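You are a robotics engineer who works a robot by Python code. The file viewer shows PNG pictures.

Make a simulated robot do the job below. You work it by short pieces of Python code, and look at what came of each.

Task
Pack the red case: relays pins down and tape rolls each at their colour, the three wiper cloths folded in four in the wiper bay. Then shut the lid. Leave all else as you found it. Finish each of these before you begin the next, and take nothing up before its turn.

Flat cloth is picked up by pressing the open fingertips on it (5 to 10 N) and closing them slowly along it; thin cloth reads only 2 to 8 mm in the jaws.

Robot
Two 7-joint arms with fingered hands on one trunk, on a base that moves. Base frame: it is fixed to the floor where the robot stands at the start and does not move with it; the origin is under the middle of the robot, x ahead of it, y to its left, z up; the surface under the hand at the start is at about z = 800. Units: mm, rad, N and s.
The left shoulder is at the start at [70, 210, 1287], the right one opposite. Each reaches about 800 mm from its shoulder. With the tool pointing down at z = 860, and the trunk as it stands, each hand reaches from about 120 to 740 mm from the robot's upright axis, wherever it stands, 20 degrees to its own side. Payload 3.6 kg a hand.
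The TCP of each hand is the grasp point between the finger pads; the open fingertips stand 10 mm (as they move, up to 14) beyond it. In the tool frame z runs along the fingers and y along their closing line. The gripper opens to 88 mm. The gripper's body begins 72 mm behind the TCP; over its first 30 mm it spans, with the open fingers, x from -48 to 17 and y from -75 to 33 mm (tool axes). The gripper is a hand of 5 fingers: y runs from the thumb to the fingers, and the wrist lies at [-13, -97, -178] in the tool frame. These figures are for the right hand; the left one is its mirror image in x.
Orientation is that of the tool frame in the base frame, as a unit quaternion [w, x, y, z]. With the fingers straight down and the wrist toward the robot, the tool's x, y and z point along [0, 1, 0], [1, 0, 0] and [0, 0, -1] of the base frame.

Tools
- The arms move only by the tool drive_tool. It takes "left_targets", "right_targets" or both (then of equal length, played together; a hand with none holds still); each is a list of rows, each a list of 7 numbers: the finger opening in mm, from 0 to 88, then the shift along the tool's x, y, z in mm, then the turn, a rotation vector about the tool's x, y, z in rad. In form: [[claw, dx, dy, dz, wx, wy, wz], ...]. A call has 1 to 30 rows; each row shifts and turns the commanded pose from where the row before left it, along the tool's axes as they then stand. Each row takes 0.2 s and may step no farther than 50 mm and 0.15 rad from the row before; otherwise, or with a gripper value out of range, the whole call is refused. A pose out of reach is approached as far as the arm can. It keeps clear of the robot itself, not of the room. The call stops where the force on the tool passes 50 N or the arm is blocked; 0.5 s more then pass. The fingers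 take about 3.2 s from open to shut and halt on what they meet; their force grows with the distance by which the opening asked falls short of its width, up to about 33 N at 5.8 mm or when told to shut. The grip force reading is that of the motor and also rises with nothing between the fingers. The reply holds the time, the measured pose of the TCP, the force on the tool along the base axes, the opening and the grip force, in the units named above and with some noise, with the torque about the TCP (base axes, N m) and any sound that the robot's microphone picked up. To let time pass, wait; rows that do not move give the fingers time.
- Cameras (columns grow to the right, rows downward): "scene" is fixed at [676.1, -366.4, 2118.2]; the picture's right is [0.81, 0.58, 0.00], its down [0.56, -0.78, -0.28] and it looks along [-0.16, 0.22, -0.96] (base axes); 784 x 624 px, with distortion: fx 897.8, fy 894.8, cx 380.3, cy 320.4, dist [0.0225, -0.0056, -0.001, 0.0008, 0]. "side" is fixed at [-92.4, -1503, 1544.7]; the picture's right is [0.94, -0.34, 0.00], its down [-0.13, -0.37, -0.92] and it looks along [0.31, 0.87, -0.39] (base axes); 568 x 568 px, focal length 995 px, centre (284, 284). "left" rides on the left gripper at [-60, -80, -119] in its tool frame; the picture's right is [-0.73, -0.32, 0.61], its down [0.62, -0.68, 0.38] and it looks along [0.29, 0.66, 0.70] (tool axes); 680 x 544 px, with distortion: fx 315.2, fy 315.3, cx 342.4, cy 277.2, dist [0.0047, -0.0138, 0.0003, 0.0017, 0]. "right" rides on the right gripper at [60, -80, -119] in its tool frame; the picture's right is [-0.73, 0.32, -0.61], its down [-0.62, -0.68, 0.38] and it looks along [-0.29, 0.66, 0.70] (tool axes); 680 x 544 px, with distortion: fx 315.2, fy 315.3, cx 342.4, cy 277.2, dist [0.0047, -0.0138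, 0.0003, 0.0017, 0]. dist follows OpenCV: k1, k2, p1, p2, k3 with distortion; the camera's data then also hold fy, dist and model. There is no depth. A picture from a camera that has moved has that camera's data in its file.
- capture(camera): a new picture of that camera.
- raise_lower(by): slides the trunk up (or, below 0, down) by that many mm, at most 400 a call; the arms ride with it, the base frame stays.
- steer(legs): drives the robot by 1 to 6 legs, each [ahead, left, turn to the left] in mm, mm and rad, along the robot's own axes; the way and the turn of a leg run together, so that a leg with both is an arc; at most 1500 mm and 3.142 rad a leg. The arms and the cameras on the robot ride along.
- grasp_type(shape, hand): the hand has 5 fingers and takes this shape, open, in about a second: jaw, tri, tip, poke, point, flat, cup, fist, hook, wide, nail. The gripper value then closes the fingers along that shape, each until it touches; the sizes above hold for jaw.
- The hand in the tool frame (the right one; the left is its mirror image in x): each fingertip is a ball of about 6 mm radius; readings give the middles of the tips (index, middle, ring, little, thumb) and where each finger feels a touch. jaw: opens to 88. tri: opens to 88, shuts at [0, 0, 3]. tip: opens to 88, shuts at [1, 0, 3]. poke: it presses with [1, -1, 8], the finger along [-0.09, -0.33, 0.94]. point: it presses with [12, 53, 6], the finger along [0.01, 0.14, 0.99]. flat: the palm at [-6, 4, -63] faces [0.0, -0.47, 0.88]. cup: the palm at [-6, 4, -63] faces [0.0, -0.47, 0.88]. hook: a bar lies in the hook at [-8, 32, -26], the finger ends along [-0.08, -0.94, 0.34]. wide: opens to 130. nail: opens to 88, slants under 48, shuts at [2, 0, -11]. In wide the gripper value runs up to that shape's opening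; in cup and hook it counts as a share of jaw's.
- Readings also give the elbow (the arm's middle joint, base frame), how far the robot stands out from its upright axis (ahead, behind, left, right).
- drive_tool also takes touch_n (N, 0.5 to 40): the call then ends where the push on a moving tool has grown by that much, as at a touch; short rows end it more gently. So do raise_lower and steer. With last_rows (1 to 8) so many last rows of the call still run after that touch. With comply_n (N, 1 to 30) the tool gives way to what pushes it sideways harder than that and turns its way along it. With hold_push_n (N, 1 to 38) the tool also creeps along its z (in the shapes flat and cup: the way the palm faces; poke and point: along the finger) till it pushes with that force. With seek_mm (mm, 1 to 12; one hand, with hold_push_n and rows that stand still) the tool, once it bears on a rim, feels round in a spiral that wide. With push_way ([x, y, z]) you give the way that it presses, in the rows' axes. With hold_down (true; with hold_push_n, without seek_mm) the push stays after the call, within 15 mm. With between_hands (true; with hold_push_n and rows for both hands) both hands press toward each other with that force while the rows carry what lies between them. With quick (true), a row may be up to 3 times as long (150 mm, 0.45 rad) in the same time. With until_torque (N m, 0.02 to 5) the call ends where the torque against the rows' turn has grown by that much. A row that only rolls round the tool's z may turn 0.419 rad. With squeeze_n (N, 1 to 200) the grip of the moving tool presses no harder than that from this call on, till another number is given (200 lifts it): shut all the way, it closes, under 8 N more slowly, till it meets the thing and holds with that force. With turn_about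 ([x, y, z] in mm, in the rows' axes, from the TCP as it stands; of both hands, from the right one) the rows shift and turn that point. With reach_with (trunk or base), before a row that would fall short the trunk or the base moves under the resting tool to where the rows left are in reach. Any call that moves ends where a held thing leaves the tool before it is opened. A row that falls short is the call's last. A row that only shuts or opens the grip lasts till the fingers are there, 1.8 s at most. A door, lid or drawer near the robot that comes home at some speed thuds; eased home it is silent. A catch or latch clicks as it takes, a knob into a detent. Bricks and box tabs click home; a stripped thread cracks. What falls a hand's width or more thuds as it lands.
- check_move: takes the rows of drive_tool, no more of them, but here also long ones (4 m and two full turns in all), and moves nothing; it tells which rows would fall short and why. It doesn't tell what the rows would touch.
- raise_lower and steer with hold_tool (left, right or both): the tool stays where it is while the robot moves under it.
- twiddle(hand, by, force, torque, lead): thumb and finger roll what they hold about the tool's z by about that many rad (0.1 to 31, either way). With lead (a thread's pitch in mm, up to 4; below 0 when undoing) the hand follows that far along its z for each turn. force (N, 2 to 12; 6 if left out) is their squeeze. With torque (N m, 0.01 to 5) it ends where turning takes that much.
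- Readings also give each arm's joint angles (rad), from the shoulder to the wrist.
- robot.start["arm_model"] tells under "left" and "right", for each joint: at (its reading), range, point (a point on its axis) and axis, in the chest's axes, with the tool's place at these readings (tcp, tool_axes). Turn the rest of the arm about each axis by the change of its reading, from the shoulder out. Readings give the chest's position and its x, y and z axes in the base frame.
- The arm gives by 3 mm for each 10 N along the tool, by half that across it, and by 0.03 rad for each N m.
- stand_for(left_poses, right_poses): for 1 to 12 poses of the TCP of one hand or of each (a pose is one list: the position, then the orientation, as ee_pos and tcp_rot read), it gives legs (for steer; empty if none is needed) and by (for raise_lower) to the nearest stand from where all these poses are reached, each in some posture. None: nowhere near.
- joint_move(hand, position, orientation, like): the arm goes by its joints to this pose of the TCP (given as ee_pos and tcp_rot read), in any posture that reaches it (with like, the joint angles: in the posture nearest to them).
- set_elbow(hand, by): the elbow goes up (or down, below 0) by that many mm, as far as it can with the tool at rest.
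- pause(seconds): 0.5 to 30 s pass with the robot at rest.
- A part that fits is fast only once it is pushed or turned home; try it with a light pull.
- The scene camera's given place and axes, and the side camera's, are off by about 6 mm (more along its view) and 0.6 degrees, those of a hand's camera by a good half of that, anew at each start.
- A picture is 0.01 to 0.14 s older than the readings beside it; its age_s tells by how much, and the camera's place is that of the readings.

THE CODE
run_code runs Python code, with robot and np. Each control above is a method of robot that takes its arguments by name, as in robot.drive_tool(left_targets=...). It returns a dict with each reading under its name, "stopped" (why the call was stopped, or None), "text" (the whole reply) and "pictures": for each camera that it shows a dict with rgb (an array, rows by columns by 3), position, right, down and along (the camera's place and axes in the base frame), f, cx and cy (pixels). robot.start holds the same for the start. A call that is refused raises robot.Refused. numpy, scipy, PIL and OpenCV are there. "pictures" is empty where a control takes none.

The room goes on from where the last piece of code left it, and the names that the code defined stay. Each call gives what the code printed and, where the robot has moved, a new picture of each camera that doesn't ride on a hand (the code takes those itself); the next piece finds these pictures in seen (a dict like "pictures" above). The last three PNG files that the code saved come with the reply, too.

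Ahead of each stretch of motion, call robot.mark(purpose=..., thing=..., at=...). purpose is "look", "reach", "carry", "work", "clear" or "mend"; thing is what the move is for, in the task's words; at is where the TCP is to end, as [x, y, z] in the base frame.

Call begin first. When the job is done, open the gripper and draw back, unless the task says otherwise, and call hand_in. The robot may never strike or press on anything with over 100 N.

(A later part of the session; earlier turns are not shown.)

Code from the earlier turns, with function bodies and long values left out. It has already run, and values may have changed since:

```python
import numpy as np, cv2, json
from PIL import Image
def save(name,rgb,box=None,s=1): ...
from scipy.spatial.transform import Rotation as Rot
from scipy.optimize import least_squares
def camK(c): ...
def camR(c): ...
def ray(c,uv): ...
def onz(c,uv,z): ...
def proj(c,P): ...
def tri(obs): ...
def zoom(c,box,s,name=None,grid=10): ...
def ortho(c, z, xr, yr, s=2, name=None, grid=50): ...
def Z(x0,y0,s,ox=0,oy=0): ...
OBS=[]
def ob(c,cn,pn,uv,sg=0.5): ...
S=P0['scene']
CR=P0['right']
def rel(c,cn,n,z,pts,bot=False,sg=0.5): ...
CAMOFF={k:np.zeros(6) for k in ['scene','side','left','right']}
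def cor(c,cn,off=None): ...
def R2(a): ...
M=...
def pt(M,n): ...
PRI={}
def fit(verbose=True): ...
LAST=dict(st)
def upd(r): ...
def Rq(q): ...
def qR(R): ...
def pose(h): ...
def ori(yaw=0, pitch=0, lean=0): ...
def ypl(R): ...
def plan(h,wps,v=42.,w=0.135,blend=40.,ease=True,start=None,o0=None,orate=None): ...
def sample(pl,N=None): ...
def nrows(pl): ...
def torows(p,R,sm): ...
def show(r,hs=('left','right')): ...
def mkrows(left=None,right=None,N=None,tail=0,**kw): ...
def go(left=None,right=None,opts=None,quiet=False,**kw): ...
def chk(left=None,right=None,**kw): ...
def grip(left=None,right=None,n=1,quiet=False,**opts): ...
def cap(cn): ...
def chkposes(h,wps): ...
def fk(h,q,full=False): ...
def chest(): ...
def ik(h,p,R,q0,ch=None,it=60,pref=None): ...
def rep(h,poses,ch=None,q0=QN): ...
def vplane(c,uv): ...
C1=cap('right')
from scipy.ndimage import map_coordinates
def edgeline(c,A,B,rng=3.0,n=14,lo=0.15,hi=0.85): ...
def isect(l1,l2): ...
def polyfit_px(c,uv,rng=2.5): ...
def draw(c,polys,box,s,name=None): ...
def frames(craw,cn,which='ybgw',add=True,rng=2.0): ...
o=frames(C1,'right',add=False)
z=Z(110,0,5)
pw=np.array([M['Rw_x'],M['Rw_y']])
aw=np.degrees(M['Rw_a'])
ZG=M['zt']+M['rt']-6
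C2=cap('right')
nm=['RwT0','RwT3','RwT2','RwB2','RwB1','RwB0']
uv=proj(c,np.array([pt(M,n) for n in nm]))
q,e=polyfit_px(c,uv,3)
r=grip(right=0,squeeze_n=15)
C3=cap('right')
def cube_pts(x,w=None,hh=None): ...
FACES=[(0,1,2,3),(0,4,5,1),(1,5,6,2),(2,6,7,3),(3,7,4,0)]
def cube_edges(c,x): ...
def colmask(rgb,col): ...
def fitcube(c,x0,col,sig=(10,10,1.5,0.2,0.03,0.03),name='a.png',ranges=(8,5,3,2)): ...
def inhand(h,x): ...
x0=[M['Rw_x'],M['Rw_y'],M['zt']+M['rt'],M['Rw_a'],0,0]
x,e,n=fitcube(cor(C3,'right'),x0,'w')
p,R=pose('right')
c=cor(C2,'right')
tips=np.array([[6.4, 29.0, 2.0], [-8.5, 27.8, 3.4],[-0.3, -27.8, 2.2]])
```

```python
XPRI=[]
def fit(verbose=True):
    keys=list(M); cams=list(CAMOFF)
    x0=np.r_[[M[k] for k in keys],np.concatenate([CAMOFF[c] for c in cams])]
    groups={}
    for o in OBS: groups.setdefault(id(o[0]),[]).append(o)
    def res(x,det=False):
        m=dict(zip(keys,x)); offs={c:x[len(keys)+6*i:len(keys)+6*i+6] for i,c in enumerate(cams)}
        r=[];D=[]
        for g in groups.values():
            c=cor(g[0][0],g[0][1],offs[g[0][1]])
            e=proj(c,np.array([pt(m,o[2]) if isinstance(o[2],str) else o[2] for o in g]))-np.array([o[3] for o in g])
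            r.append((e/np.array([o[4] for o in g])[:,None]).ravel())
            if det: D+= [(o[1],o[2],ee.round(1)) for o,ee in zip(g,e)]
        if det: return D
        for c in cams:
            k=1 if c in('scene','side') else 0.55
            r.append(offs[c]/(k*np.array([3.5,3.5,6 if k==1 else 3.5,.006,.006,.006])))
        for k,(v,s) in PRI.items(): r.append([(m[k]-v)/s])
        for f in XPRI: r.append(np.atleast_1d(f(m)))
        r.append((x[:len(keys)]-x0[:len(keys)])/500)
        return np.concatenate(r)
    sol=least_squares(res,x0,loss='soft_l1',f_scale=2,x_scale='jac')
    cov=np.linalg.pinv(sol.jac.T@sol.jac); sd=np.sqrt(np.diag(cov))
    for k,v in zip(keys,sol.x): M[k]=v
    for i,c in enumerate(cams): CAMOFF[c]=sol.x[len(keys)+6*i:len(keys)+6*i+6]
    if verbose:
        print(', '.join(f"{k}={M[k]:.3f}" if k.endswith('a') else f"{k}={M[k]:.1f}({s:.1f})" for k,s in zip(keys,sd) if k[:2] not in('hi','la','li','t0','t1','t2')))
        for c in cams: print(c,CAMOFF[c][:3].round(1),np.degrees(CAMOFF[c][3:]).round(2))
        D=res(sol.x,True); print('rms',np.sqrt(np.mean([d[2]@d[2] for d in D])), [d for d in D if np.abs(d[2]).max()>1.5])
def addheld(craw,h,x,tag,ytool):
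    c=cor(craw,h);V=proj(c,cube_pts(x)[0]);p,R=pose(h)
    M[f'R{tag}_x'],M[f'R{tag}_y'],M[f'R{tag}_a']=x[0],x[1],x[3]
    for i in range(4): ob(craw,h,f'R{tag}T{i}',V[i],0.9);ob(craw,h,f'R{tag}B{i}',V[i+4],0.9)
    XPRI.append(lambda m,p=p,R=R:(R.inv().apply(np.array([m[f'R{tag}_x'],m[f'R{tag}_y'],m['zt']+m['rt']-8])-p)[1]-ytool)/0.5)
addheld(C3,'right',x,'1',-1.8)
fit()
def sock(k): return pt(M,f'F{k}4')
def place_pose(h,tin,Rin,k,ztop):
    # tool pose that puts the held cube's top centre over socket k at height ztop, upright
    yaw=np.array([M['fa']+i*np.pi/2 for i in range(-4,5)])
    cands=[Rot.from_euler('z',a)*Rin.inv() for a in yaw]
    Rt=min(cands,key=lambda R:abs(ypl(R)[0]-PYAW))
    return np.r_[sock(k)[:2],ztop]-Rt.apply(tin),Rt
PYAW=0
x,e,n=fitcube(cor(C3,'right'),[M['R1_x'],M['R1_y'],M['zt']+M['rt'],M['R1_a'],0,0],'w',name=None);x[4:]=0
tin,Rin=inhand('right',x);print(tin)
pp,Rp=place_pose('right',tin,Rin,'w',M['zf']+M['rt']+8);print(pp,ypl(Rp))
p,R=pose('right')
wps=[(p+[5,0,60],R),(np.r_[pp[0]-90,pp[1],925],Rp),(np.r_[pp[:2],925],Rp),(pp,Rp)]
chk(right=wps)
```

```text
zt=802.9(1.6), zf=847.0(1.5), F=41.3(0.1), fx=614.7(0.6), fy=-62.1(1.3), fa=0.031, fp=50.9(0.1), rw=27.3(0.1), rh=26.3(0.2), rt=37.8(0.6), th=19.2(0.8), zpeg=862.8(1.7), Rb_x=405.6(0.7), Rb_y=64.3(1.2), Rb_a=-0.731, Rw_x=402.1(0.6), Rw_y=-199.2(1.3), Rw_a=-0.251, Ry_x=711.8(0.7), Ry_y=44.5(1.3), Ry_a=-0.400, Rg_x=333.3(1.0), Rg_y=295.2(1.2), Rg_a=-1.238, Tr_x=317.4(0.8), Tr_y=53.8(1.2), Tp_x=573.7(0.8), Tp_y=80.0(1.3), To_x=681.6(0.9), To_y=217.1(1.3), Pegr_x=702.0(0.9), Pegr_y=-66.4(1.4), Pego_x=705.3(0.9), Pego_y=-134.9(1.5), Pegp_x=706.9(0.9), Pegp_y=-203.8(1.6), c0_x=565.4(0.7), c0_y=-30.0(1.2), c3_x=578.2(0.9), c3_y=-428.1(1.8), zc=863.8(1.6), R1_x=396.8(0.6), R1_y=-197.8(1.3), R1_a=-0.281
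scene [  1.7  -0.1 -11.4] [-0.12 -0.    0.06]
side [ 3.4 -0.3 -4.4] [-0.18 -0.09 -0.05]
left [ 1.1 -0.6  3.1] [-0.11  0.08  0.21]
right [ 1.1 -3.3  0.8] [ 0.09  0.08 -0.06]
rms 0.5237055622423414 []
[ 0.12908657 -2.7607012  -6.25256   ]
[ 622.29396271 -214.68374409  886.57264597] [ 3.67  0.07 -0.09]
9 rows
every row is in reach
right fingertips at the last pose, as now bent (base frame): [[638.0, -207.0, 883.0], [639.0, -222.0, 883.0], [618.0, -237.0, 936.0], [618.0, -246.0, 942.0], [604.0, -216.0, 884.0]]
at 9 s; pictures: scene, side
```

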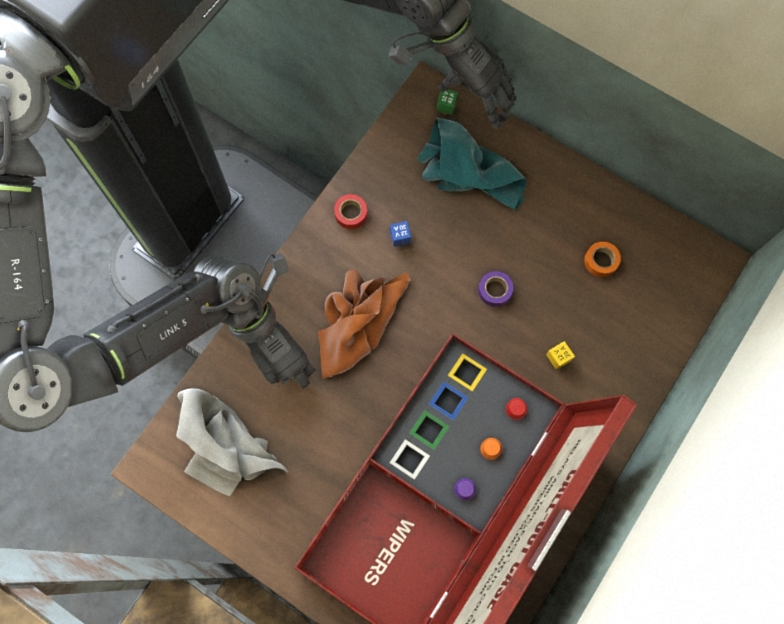

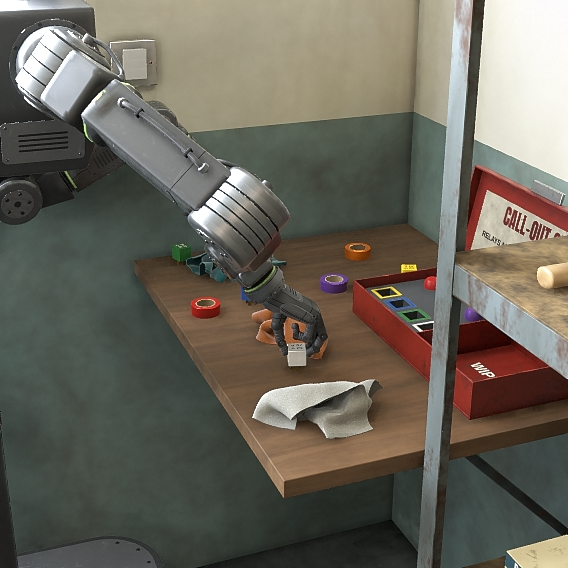

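```python
robot.mark(purpose='carry',thing='white relay',at=[float(pp[0]),float(pp[1]),861.])
go(right=wps,v=36)
print(LAST['right_elbow'],LAST['right_fingertips'])
C4=cap('right');c=cor(C4,'right');p,R=pose('right')
xh=np.r_[p+R.apply(tin),(R*Rin).as_euler('ZYX')[0],0,0]
x,e,n=fitcube(c,xh,'w',name='a.png');print(x.round(3),e,n,inhand('right',x)[0],sock('w'))
o=frames(C4,'right','ybgw',add=False,rng=3);draw(C4,o,(0,120,420,480),3,'b.png');
```

```text
right t 11.7 [ 622.9 -215.5  885.8] [ 3.49 -0.33  0.15] F [-0.1, 0.3, -0.5] open 21.8 grip 14.9
   right_touch [[7.7, 13.8, 3.9], [-6.6, 11.9, 2.4], None, None, [-0.4, -15.2, 1.5]]
   right joints allow a turn about the tool's z of [1.571, -0.349]
[310.0, -382.0, 1196.0] [[6.7, 15.7, 2.2], [-6.9, 16.1, 2.5], [-20.8, -4.1, -55.3], [-30.5, -4.7, -58.9], [1.1, -18.8, 2.6]]
[ 6.20251e+02 -2.14737e+02  8.91937e+02  1.10000e-02 -2.10000e-02
 -1.40000e-02] 0.1376505811074062 66 [ 0.90618659 -2.63288125 -6.1248639 ] [ 619.5236423  -214.74209848  847.03952903]
y [[0.5, 0.3], [2.9, 0.0], [0.8, -1.5], [-1.6, -0.4]] [np.float64(1.8), np.float64(0.02), np.float64(0.03), np.float64(1.2)]
b [[1.5, 1.3], [2.3, -0.1], [0.9, -1.0], [-0.2, 0.1]] [np.float64(0.06), np.float64(0.05), np.float64(0.02), np.float64(0.03)]
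g [[1.8, 1.4], [2.5, -0.0], [0.9, -1.2], [0.1, 0.1]] [np.float64(0.03), np.float64(0.01), np.float64(0.02), np.float64(0.05)]
w [[1.6, 1.1], [2.3, -0.7], [-1.0, -0.1], [0.5, 0.3]] [np.float64(0.02), np.float64(0.38), np.float64(0.32), np.float64(0.02)]
at 12 s; pictures: scene, side, a.png, b.png
```

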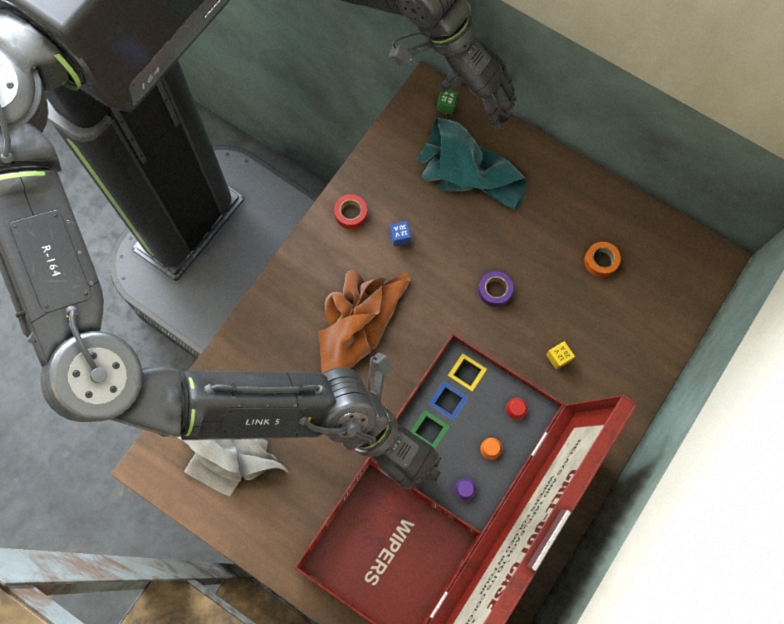

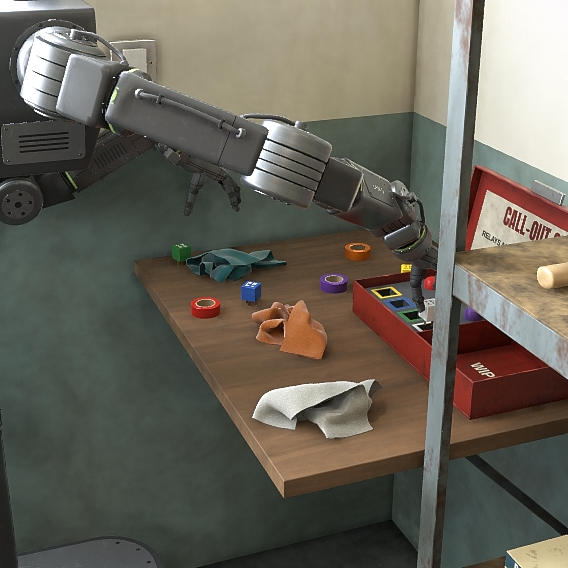

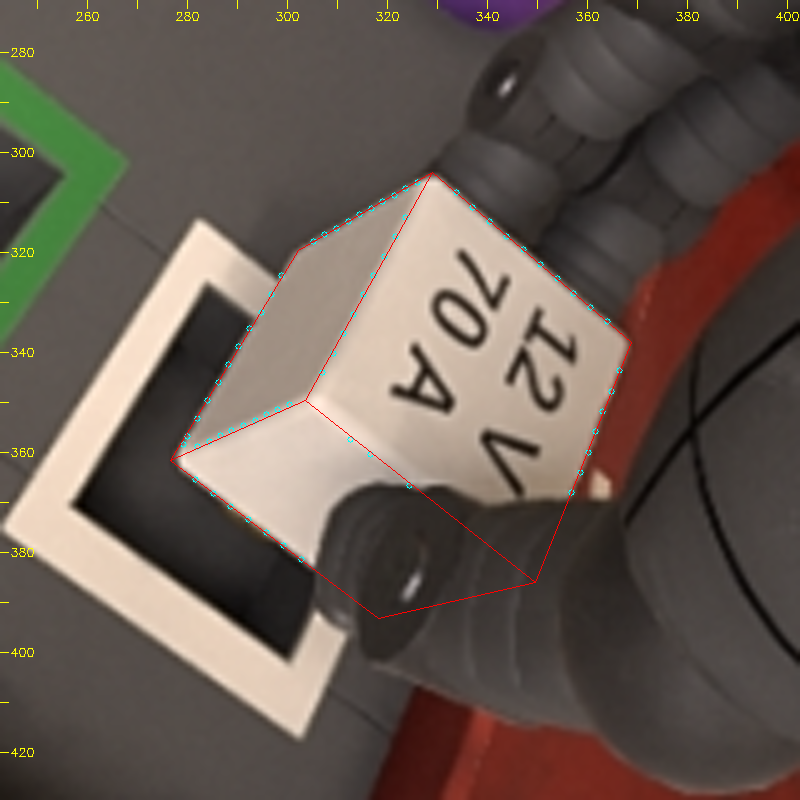

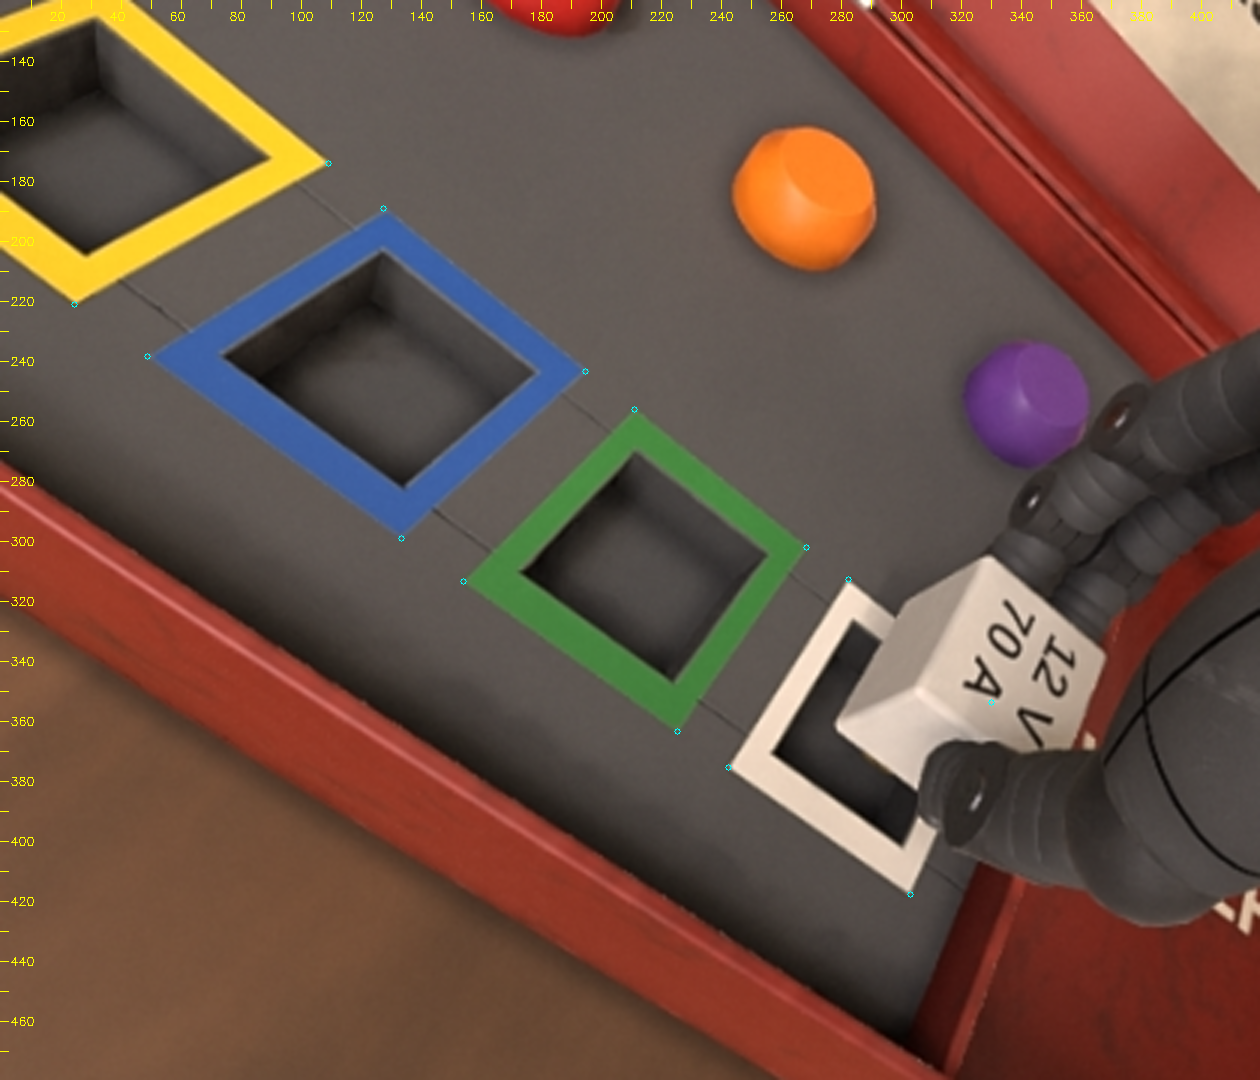

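```python
for k,(qq,_),ii in zip('ybgw',o,[(2,),(0,1,2,3),(0,1,2,3),(0,3)]):
    for i in ii: ob(C4,'right',f'F{k}{i}',qq[i],0.35)
z=Z(0,120,3)
ob(C4,'right','Pego',z(828,172),1);ob(C4,'right','Pegp',z(1049,383),1)
fit()
c=cor(C4,'right')
x,e,n=fitcube(c,xh,'w',name=None,sig=(10,10,1.0,0.2,0.02,0.02));V,Rm=cube_pts(x);print(x.round(3),'bottom centre',V[4:].mean(0).round(1),sock('w'),M['fa'])
print('frame by this view',onz(c,o[3][0][[0,3]],M['zf']).round(1),pt(M,'Fw0').round(1),pt(M,'Fw3').round(1))
z=Z(0,120,3)
q=onz(c,np.array([z(*a) for a in[(520,572),(636,450),(769,554),(673,683)]]),M['zf']);print(np.linalg.norm(q-np.roll(q,1,0),axis=1))
# depth of the blue socket from its far corner
a=onz(c,z(381,251),M['zf']);d=ray(c,z(375,298))[0];t=np.linalg.norm(a[:2]-c['position'][:2])/np.linalg.norm(d[:2]);print('floor',c['position']+t*d)
```

```text
zt=802.8(1.6), zf=847.1(1.5), F=41.3(0.1), fx=615.3(0.5), fy=-62.0(1.0), fa=0.030, fp=51.0(0.1), rw=27.4(0.1), rh=26.3(0.2), rt=37.7(0.6), th=19.2(0.8), zpeg=862.6(1.6), Rb_x=406.1(0.6), Rb_y=64.6(1.0), Rb_a=-0.732, Rw_x=402.5(0.5), Rw_y=-199.1(1.1), Rw_a=-0.252, Ry_x=712.5(0.5), Ry_y=44.5(1.0), Ry_a=-0.401, Rg_x=333.8(1.0), Rg_y=295.6(1.1), Rg_a=-1.239, Tr_x=317.8(0.8), Tr_y=54.1(1.1), Tp_x=574.3(0.7), Tp_y=80.1(1.1), To_x=682.4(0.8), To_y=217.2(1.1), Pegr_x=702.6(0.7), Pegr_y=-66.5(1.1), Pego_x=705.8(0.7), Pego_y=-135.3(1.2), Pegp_x=707.4(0.7), Pegp_y=-204.0(1.2), c0_x=565.9(0.6), c0_y=-30.0(1.0), c3_x=578.4(0.8), c3_y=-428.3(1.5), zc=863.8(1.6), R1_x=397.1(0.5), R1_y=-197.6(1.2), R1_a=-0.281
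scene [  1.6  -0.2 -12.2] [-0.13  0.01  0.11]
side [ 2.6 -0.1 -5.1] [-0.17 -0.05 -0.05]
left [ 0.8 -0.8  3.4] [-0.09  0.07  0.25]
right [ 0.5 -3.6  0.7] [ 0.07  0.22 -0.07]
rms 0.607308430216282 []
[ 6.20451e+02 -2.14420e+02  8.91858e+02  1.00000e-02 -2.20000e-02
 -1.30000e-02] bottom centre [ 620.8 -215.   865.5] [ 619.85511672 -215.02642551  847.14935384] 0.02999494489883077
frame by this view [[ 598.4 -195.4  847.1]
 [ 599.6 -236.   847.1]] [ 598.6 -195.   847.1] [ 599.8 -236.3  847.1]
[29.96818945 29.86750159 30.26792802 30.15400455]
floor [631.39289552 -98.19401811 832.3182322 ]
at 12 s; pictures: none, as the robot has not moved
```

```python
p,R=pose('right');d=sock('w')[:2]-V[4:].mean(0)[:2];Rn=Rot.from_euler('z',0.017)*R
r=go(right=[(p+np.r_[d,-8],Rn),(p+np.r_[d,-28],Rn)],v=3.5,blend=2,ease=False,opts=dict(touch_n=5))
C5=cap('right');c=cor(C5,'right');p,R=pose('right')
xh=np.r_[p+R.apply(tin),M['fa'],0,0]
x,e,n=fitcube(c,xh,'w',name='a.png');print(x.round(3),e,n,inhand('right',x)[0],sock('w'))
```

```text
STOPPED: stopped in row 9 (right hand): the force on the tool changed by as much as was asked; the commanded pose now lies on the row's line, as far along as the tool got
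right t 14.3 [ 622.4 -215.   862.5] [ 4.3  -0.33  0.15] F [0.6, -0.2, 1.4] open 21.8 grip 15.2
   right_touch [[6.3, 13.3, 3.3], [-7.2, 11.3, 3.8], None, None, [0.1, -15.1, 2.0]]
   right joints allow a turn about the tool's z of [1.571, -0.175]
   stopped in row 9 (right hand) the force on the tool changed by as much as was asked; the commanded pose now lies on the row's line, as far along as the tool got
[ 6.20579e+02 -2.15031e+02  8.67504e+02  3.60000e-02 -1.50000e-02
 -5.60000e-02] 0.15242856485037906 53 [ 0.09214736 -1.84692041 -4.99371823] [ 619.85511672 -215.02642551  847.14935384]
at 14 s; pictures: scene, side, a.png
```

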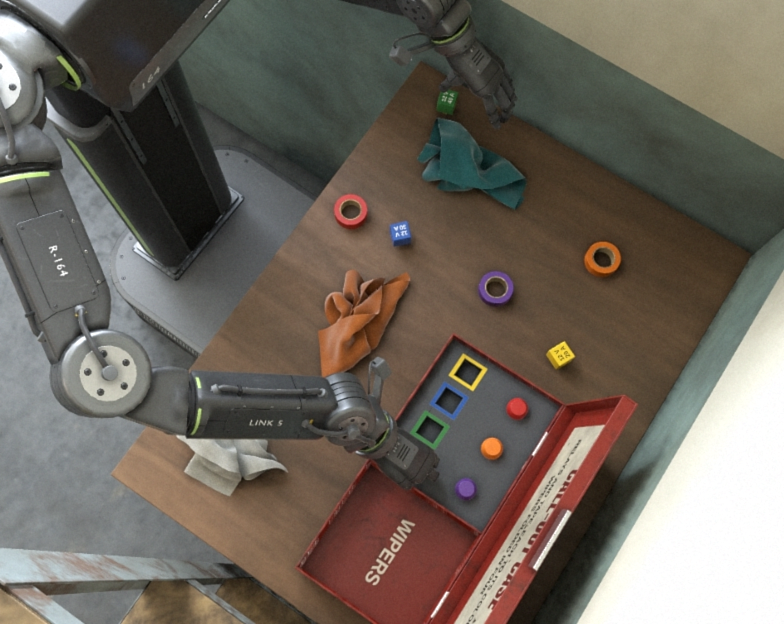

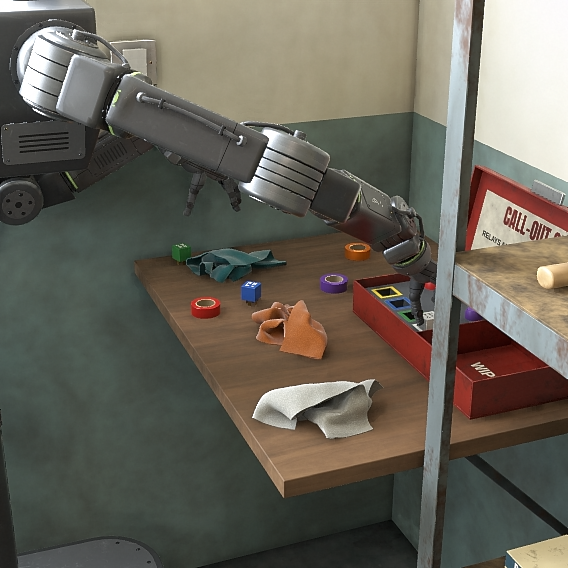

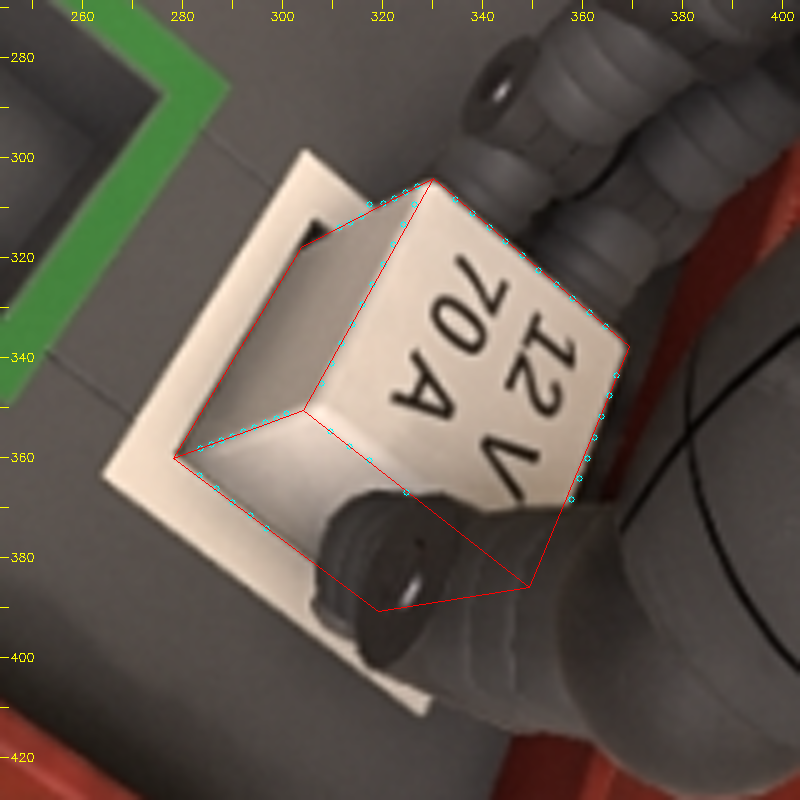

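```python
o=frames(seen['scene'],'scene','yb',add=False,rng=1.5);o=frames(S,'scene','y',add=False,rng=1.5)
p,R=pose('right')
robot.mark(purpose='clear',thing='white relay',at=[float(p[0]),float(p[1]),915.])
grip(right=42)
pb=np.array([M['Rb_x'],M['Rb_y']]);ab=np.degrees(M['Rb_a'])+90
ZG=M['zt']+M['rt']-6
robot.mark(purpose='reach',thing='blue relay',at=[float(pb[0]),float(pb[1]),float(ZG)])
wps=[(p+[0,0,60],R,46),(np.r_[pb+[25,-30],920],ori(ab),48),(np.r_[pb,885],ori(ab),48)]
chk(right=wps)
go(right=wps,v=38,blend=30)
C6=cap('right');c=cor(C6,'right')
x,e,n=fitcube(c,[pb[0],pb[1],M['zt']+M['rt'],M['Rb_a'],0,0],'b',sig=(10,10,.5,.2,.01,.01));print(x.round(3),e,n,pb,M['Rb_a'])
```

```text
y [[-0.1, -0.1], [0.6, 0.3], [0.9, -0.1], [0.2, -0.5]] [np.float64(0.02), np.float64(0.01), np.float64(0.02), np.float64(0.01)]
b [[0.0, -0.2], [0.6, 0.2], [0.6, 0.1], [-0.0, -0.3]] [np.float64(0.03), np.float64(0.03), np.float64(0.04), np.float64(0.02)]
y [[-0.6, -0.1], [0.0, 0.4], [0.3, -0.0], [-0.3, -0.4]] [np.float64(0.01), np.float64(0.03), np.float64(0.01), np.float64(0.02)]
right t 15.8 [ 622.1 -215.1  862.1] [ 4.3  -0.33  0.15] F [0.3, -0.3, -0.1] open 41.4 grip 0.0
   left_mean force [-0.33, -0.24, -0.16]
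   right_mean force [0.35, -0.29, 0.52]
   right joints allow a turn about the tool's z of [1.571, -0.175]
12 rows
every row is in reach
right fingertips at the last pose, as now bent (base frame): [[418.0, 88.0, 882.0], [428.0, 79.0, 881.0], [416.0, 45.0, 933.0], [423.0, 37.0, 938.0], [386.0, 42.0, 882.0]]
right t 19.9 [404.7  63.1 884.5] [48.53  0.32 -0.12] F [0.2, 0.3, -0.1] open 47.0 grip 0.1
   right joints allow a turn about the tool's z of [1.92, -0.524]
[ 4.07657e+02  6.49880e+01  8.40378e+02 -7.28000e-01  4.00000e-03
  2.00000e-03] 0.11296137656000471 86 [406.10016546  64.55914015] -0.7316657111687569
at 20 s; pictures: scene, side, a.png
```

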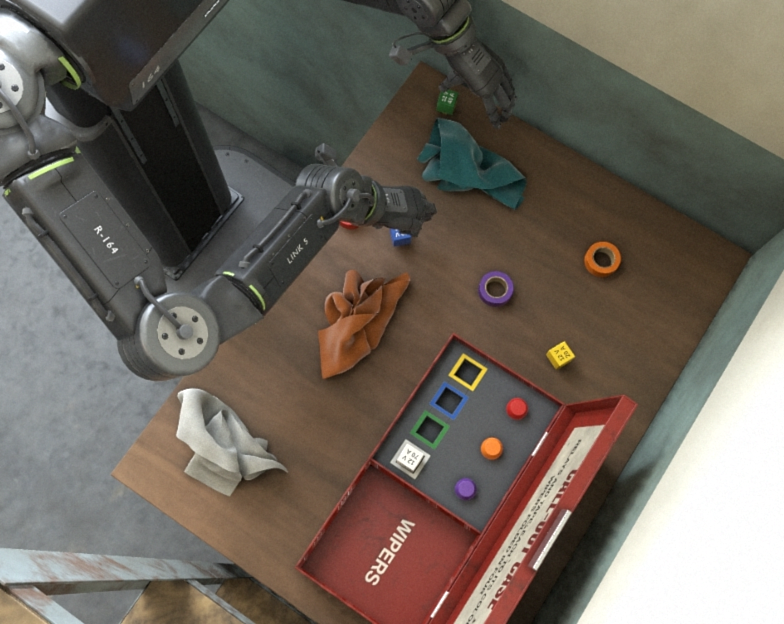

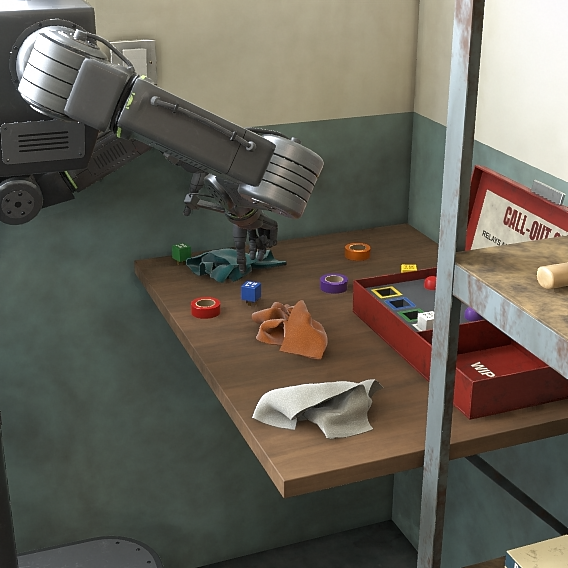

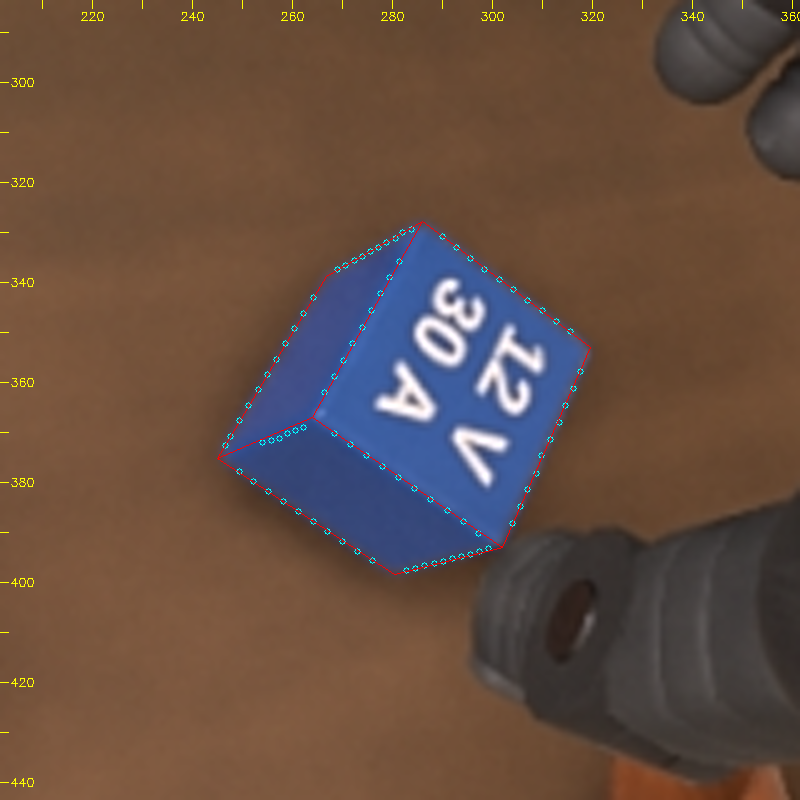

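```python
V=proj(c,cube_pts(x)[0])
for i in range(4): ob(C6,'right',f'RbT{i}',V[i],0.6);ob(C6,'right',f'RbB{i}',V[i+4],0.6)
fit()
c=cor(C6,'right')
x,e,n=fitcube(c,x,'b',sig=(10,10,.5,.2,.01,.01),name=None);print(x.round(3))
CASE=dict(fx=M['fx']+0.8,fy=M['fy']+0.4,fa=M['fa'])
def sock(k):
    m=dict(M);m.update(CASE);return pt(m,f'F{k}4')
def casefit(c,which,rng=3,name='b.png'):
    """refit the case pose from the frames' outer edges in one corrected view"""
    img=c['rgb'].astype(float);x=np.array([CASE['fx'],CASE['fy'],CASE['fa']])
    def corners(x,k):
        m=dict(M);m.update(fx=x[0],fy=x[1],fa=x[2]);return proj(c,np.array([pt(m,f'F{k}{i}') for i in range(4)]))
    x0=x.copy()
    for rg in(rng,2):
        obs=[]
        for k in which:
            uv=corners(x,k);mk=colmask(c['rgb'],k).astype(float)
            for i in range(4):
                A,B=uv[i],uv[(i+1)%4];d=(B-A)/np.linalg.norm(B-A);nr=np.array([-d[1],d[0]])
                if nr@(A-uv.mean(0))<0:nr=-nr
                offs=np.arange(-rg-1,rg+1.01,.25)
                for t in np.linspace(.1,.9,10):
                    b=A+(B-A)*t
                    if not(6<b[0]<img.shape[1]-6 and 6<b[1]<img.shape[0]-6):continue
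                    qq=b+offs[:,None]*nr
                    prof=np.array([map_coordinates(img[...,j],[qq[:,1],qq[:,0]],order=1,mode='nearest') for j in range(3)]).T
                    g=np.linalg.norm(prof[4:]-prof[:-4],axis=1);o=offs[2:-2];j=g.argmax()
                    if g[j]<15 or j in(0,len(g)-1):continue
                    m=(np.abs(o-o[j])<=1)&(g>.5*g[j]);w=g[m]-.5*g[j];p=b+nr*(o[m]*w).sum()/w.sum()
                    a=p-2*nr;b2=p+2*nr
                    if map_coordinates(mk,[[a[1]],[a[0]]],order=1)[0]<.5 or map_coordinates(mk,[[b2[1]],[b2[0]]],order=1)[0]>.5:continue
                    obs.append((k,i,p))
        def res(x):
            U={k:corners(x,k) for k in which};r=[]
            for k,i,p in obs:
                d=U[k][(i+1)%4]-U[k][i];d/=np.linalg.norm(d);v=p-U[k][i];r.append(d[0]*v[1]-d[1]*v[0])
            return np.r_[r,(x-x0)/[10,10,.01]]
        sol=least_squares(res,x,loss='cauchy',f_scale=1,x_scale=[1,1,.01]);x=sol.x
    CASE.update(fx=x[0],fy=x[1],fa=x[2])
    print('case',x.round(3),'n',len(obs),'med',np.median(np.abs(sol.fun)).round(2))
def place_pose(h,tin,Rin,k,ztop):
    cands=[Rot.from_euler('z',CASE['fa']+i*np.pi/2)*Rin.inv() for i in range(4)]
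    Rt=min(cands,key=lambda R:abs(ypl(R)[0]-PYAW))
    return np.r_[sock(k)[:2],ztop]-Rt.apply(tin),Rt
Rb=ori(np.degrees(x[3])+90);g=np.r_[x[:2],ZG]+Rb.apply([-0.5,1.5,0])
go(right=[(g+[0,0,20],Rb,44),(g,Rb,42)],v=14)
grip(right=0,squeeze_n=15)
C7=cap('right');c=cor(C7,'right')
x,e,n=fitcube(c,x,'b',sig=(10,10,.5,.2,.02,.02));print(x.round(3),e,n);x[4:]=0
tin,Rin=inhand('right',x);print(tin)
pp,Rp=place_pose('right',tin,Rin,'b',M['zf']+M['rt']+5);print(pp,ypl(Rp))
p,R=pose('right')
wps=[(p+[3,-2,65],R),(np.r_[pp[0]-80,pp[1]+25,922],Rp),(np.r_[pp[:2],922],Rp),(pp,Rp)]
chk(right=wps)
```

```text
zt=803.2(1.6), zf=847.4(1.5), F=41.3(0.1), fx=615.1(0.4), fy=-60.7(0.5), fa=0.030, fp=51.0(0.1), rw=27.3(0.1), rh=26.3(0.2), rt=37.6(0.6), th=19.2(0.8), zpeg=862.9(1.6), Rb_x=406.4(0.4), Rb_y=65.9(0.4), Rb_a=-0.730, Rw_x=402.7(0.4), Rw_y=-197.6(0.5), Rw_a=-0.252, Ry_x=712.2(0.5), Ry_y=45.7(0.6), Ry_a=-0.401, Rg_x=334.1(0.9), Rg_y=296.4(1.0), Rg_a=-1.239, Tr_x=318.2(0.6), Tr_y=55.3(0.8), Tp_x=574.3(0.6), Tp_y=81.2(0.7), To_x=682.2(0.7), To_y=218.2(0.8), Pegr_x=702.4(0.7), Pegr_y=-65.2(0.7), Pego_x=705.5(0.7), Pego_y=-134.0(0.7), Pegp_x=707.2(0.7), Pegp_y=-202.5(0.7), c0_x=565.8(0.5), c0_y=-28.8(0.6), c3_x=578.2(0.7), c3_y=-426.6(0.8), zc=864.1(1.6), R1_x=397.3(0.4), R1_y=-196.1(0.5), R1_a=-0.281
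scene [  1.5  -0.7 -10.4] [-0.11  0.05  0.11]
side [ 2.5 -0.4 -1.6] [-0.16 -0.05 -0.04]
left [ 0.1 -0.5  3.8] [-0.11  0.05  0.26]
right [-0.4 -4.6  0.2] [ 0.04  0.22 -0.07]
rms 0.595441484780623 []
[ 4.06639e+02  6.58530e+01  8.40416e+02 -7.27000e-01  5.00000e-03
  3.00000e-03]
right t 21.6 [408.1  66.1 834.6] [48.06 -0.43  0.16] F [-0.3, 0.0, 0.0] open 42.3 grip 0.1
   right joints allow a turn about the tool's z of [0.698, -0.698]
right t 23.4 [408.   66.1 834.5] [48.06 -0.43  0.16] F [-0.2, 0.0, 0.4] open 22.1 grip 15.1
   left_mean force [-0.45, -0.07, -0.18]
   right_mean force [-0.14, 0.08, 0.23]
   right_touch [[7.7, 12.8, 3.2], [-6.5, 12.5, 3.0], None, None, [0.2, -15.6, 2.4]]
   right joints allow a turn about the tool's z of [0.698, -0.698]
[ 4.06632e+02  6.61970e+01  8.41005e+02 -7.17000e-01  3.00000e-03
 -1.00000e-02] 0.20645829875580649 66
[ 1.06379477 -0.8912299  -6.50147784]
[ 618.27419914 -112.33122378  883.54526746] [ 0.86 -0.43  0.16]
12 rows
every row is in reach
right fingertips at the last pose, as now bent (base frame): [[635.0, -104.0, 881.0], [636.0, -119.0, 881.0], [613.0, -133.0, 936.0], [612.0, -142.0, 941.0], [600.0, -112.0, 882.0]]
at 23 s; pictures: scene, side, a.png
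```

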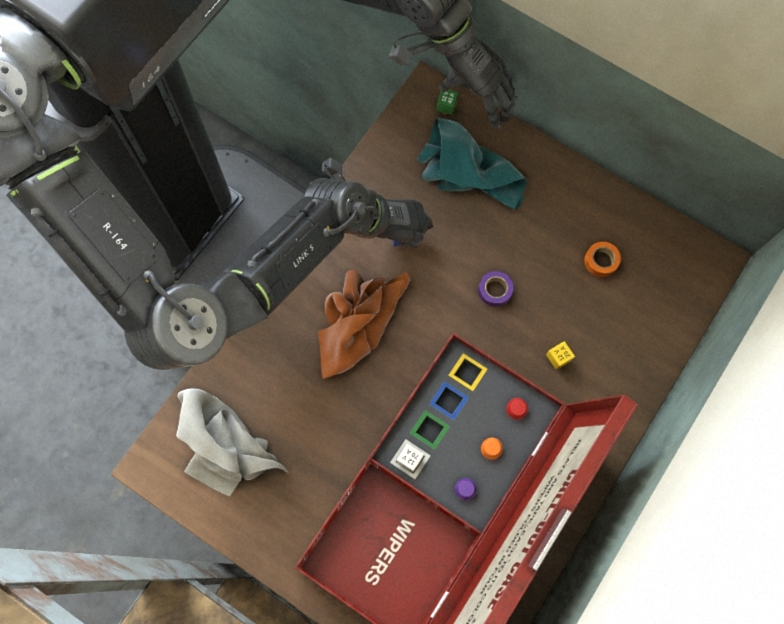

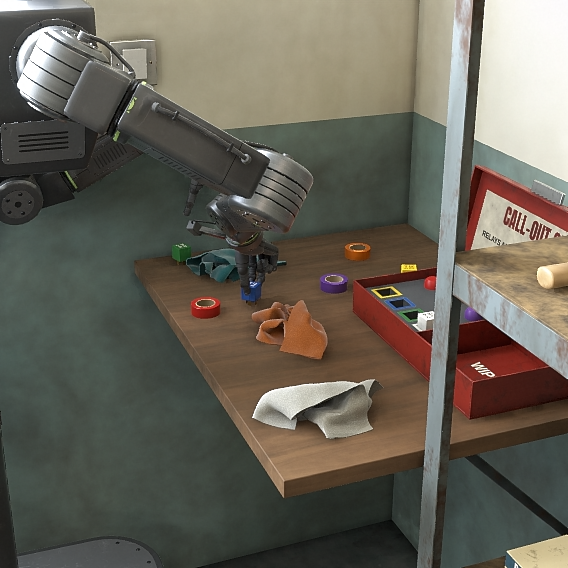

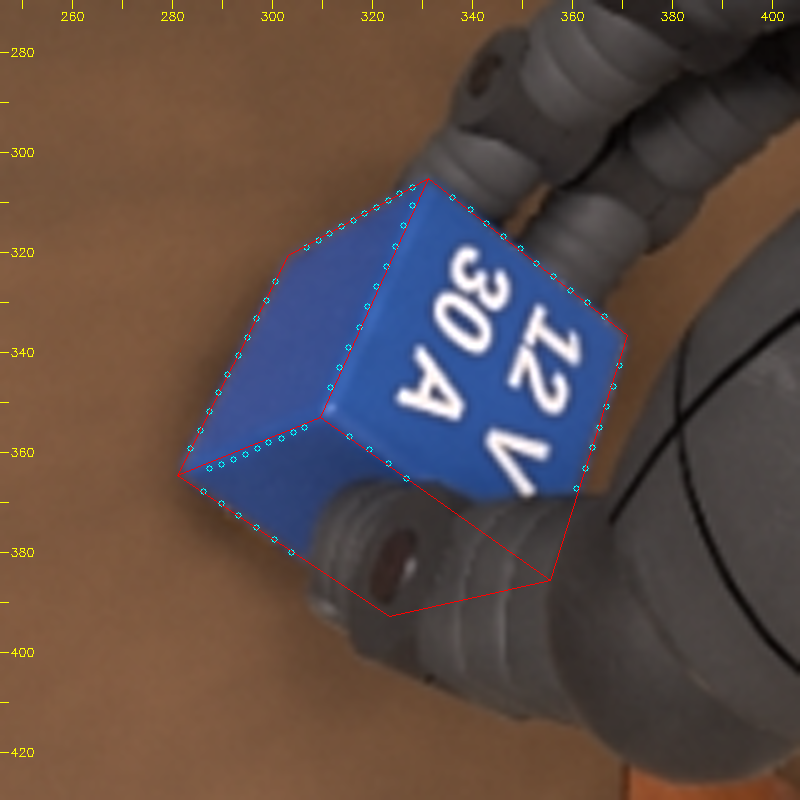

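```python
robot.mark(purpose='carry',thing='blue relay',at=[float(pp[0]),float(pp[1]),862.])
go(right=wps,v=36)
def align(h,k,which):
    c=cor(cap(h),h);p,R=pose(h)
    xh=np.r_[p+R.apply(tin),(R*Rin).as_euler('ZYX')[0],0,0]
    x,e,n=fitcube(c,xh,k,sig=(10,10,.5,.2,.02,.02));V,_=cube_pts(x)
    casefit(c,which,5)
    d=sock(k)[:2]-V[4:].mean(0)[:2];da=(CASE['fa']-x[3]+np.pi/4)%(np.pi/2)-np.pi/4
    print('cube',x.round(3),e,n,'inhand',inhand(h,x)[0].round(1),'offset',d.round(2),'dyaw',round(da,3))
    m=dict(M);m.update(CASE)
    draw(c,[(proj(c,np.array([pt(m,f'F{a}{i}') for a in 'ybgw' for i in range(4)])),(0,255,255))],(100,120,580,520),2.5,'b.png')
    return d,da,x
d,da,x=align('right','b','ybg')
```

```text
right t 26.7 [ 618.3 -112.7  883.8] [ 0.89 -0.32 -0.  ] F [0.3, 0.3, -0.4] open 21.8 grip 14.7
   right_touch [[8.3, 13.3, 3.4], [-7.1, 12.9, 2.7], None, None, [-0.2, -15.3, 2.3]]
   right joints allow a turn about the tool's z of [1.396, -0.524]
case [ 6.1533e+02 -6.0436e+01  2.8000e-02] n 79 med 0.38
cube [ 6.16490e+02 -1.11909e+02  8.90303e+02 -1.56700e+00 -2.00000e-03
 -1.70000e-02] 0.2501202229471798 67 inhand [ 0.8 -1.8 -6.5] offset [0.34 0.96] dyaw 0.025
at 27 s; pictures: scene, side, a.png, b.png
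```

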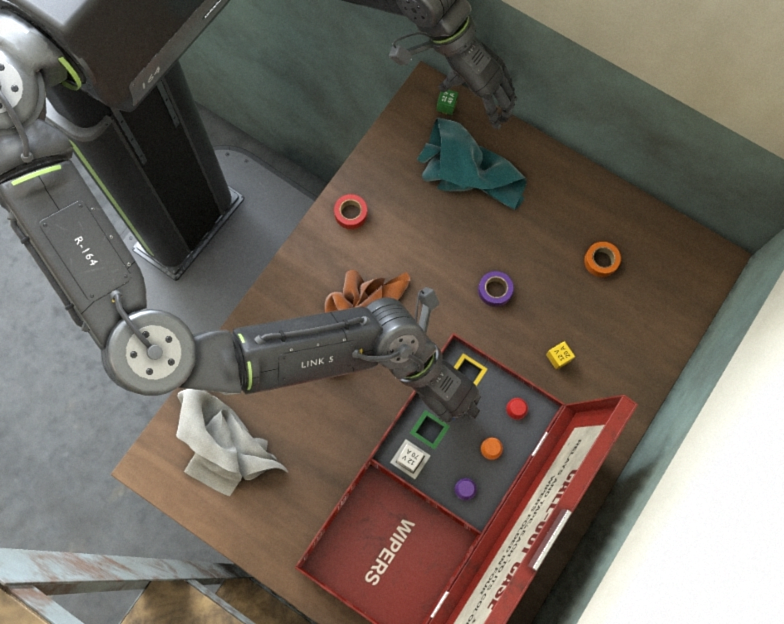

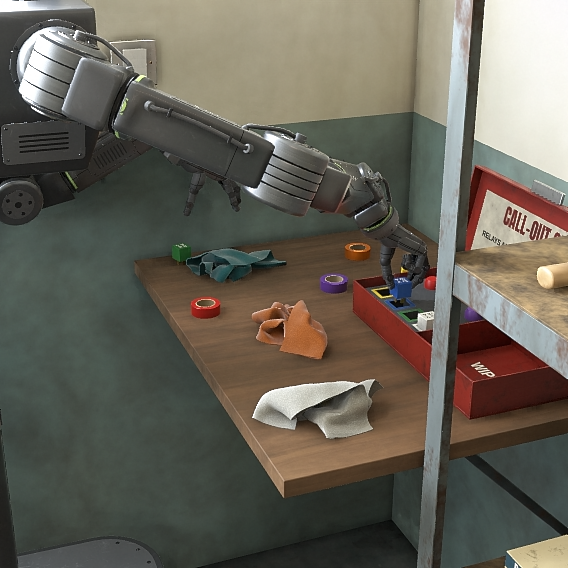

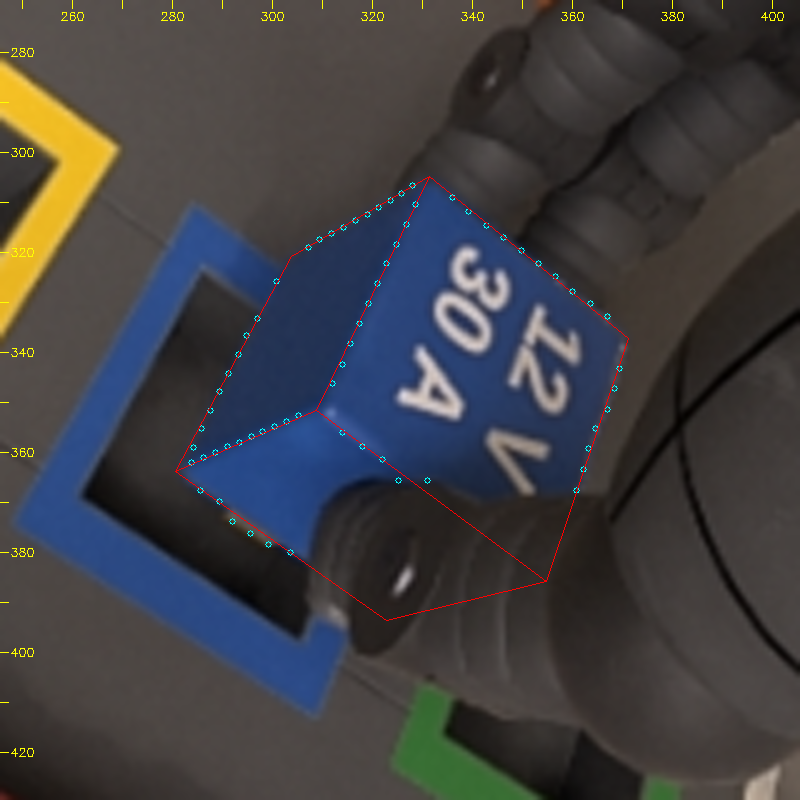

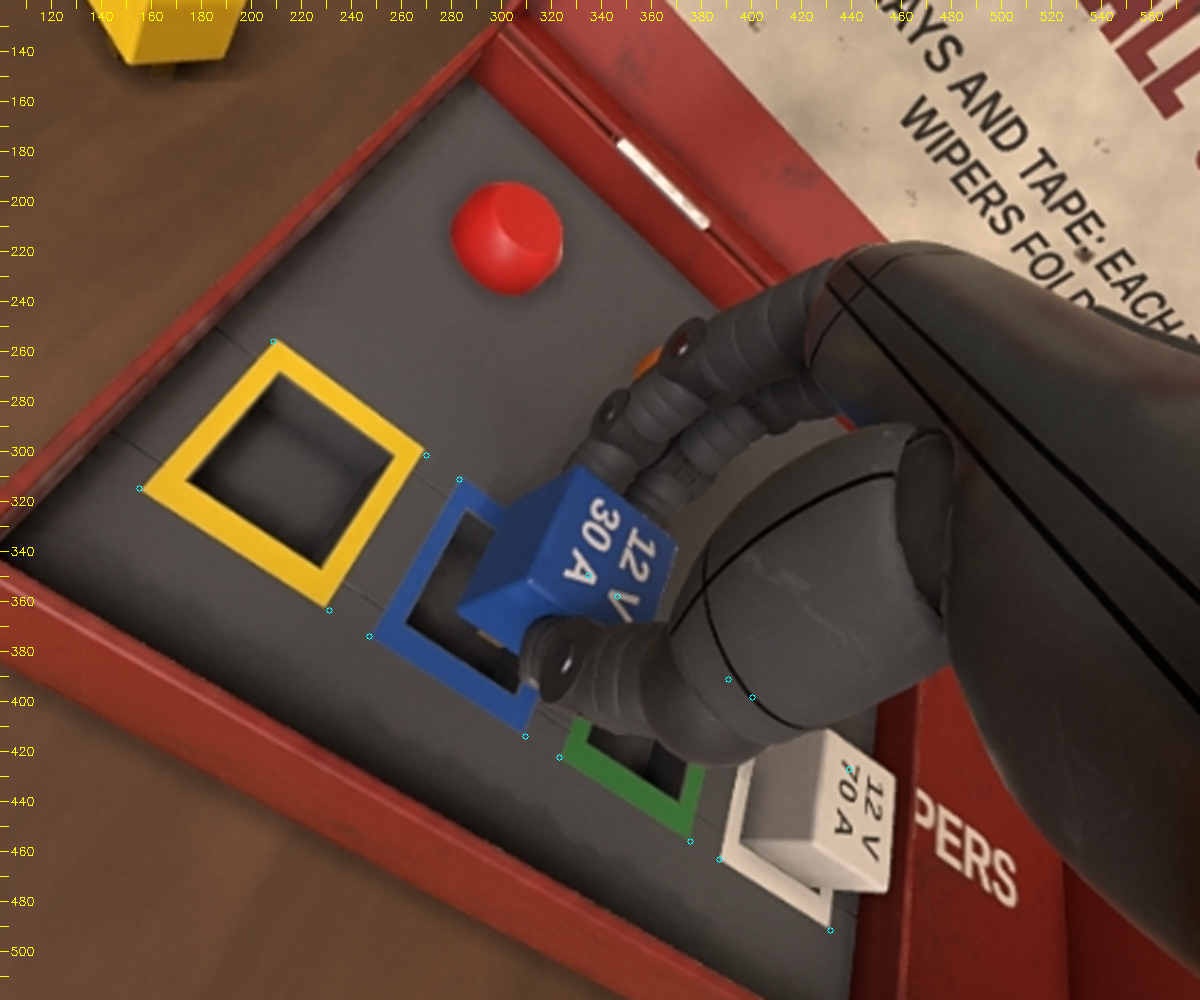

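```python
def insert(h,d,da,depth=26):
    p,R=pose(h);Rn=Rot.from_euler('z',da)*R
    return go(**{h:[(p+np.r_[d,-6],Rn),(p+np.r_[d,-depth],Rn)]},v=3.5,blend=2,ease=False,opts=dict(touch_n=4))
r=insert('right',d,da*0.7,25)
c=cap('right');zoom(c,(230,250,430,450),4,'a.png')
```

```text
STOPPED: stopped in row 8 (right hand): the force on the tool changed by as much as was asked; the commanded pose now lies on the row's line, as far along as the tool got
right t 29.1 [ 618.6 -111.6  862.3] [ 1.94 -0.32 -0.01] F [-0.2, -0.1, 0.4] open 21.8 grip 14.9
   right_touch [[8.0, 13.6, 3.7], [-7.5, 12.9, 3.0], None, None, [0.4, -15.0, 1.8]]
   right joints allow a turn about the tool's z of [1.222, -0.524]
   stopped in row 8 (right hand) the force on the tool changed by as much as was asked; the commanded pose now lies on the row's line, as far along as the tool got
at 29 s; pictures: scene, side, a.png
```

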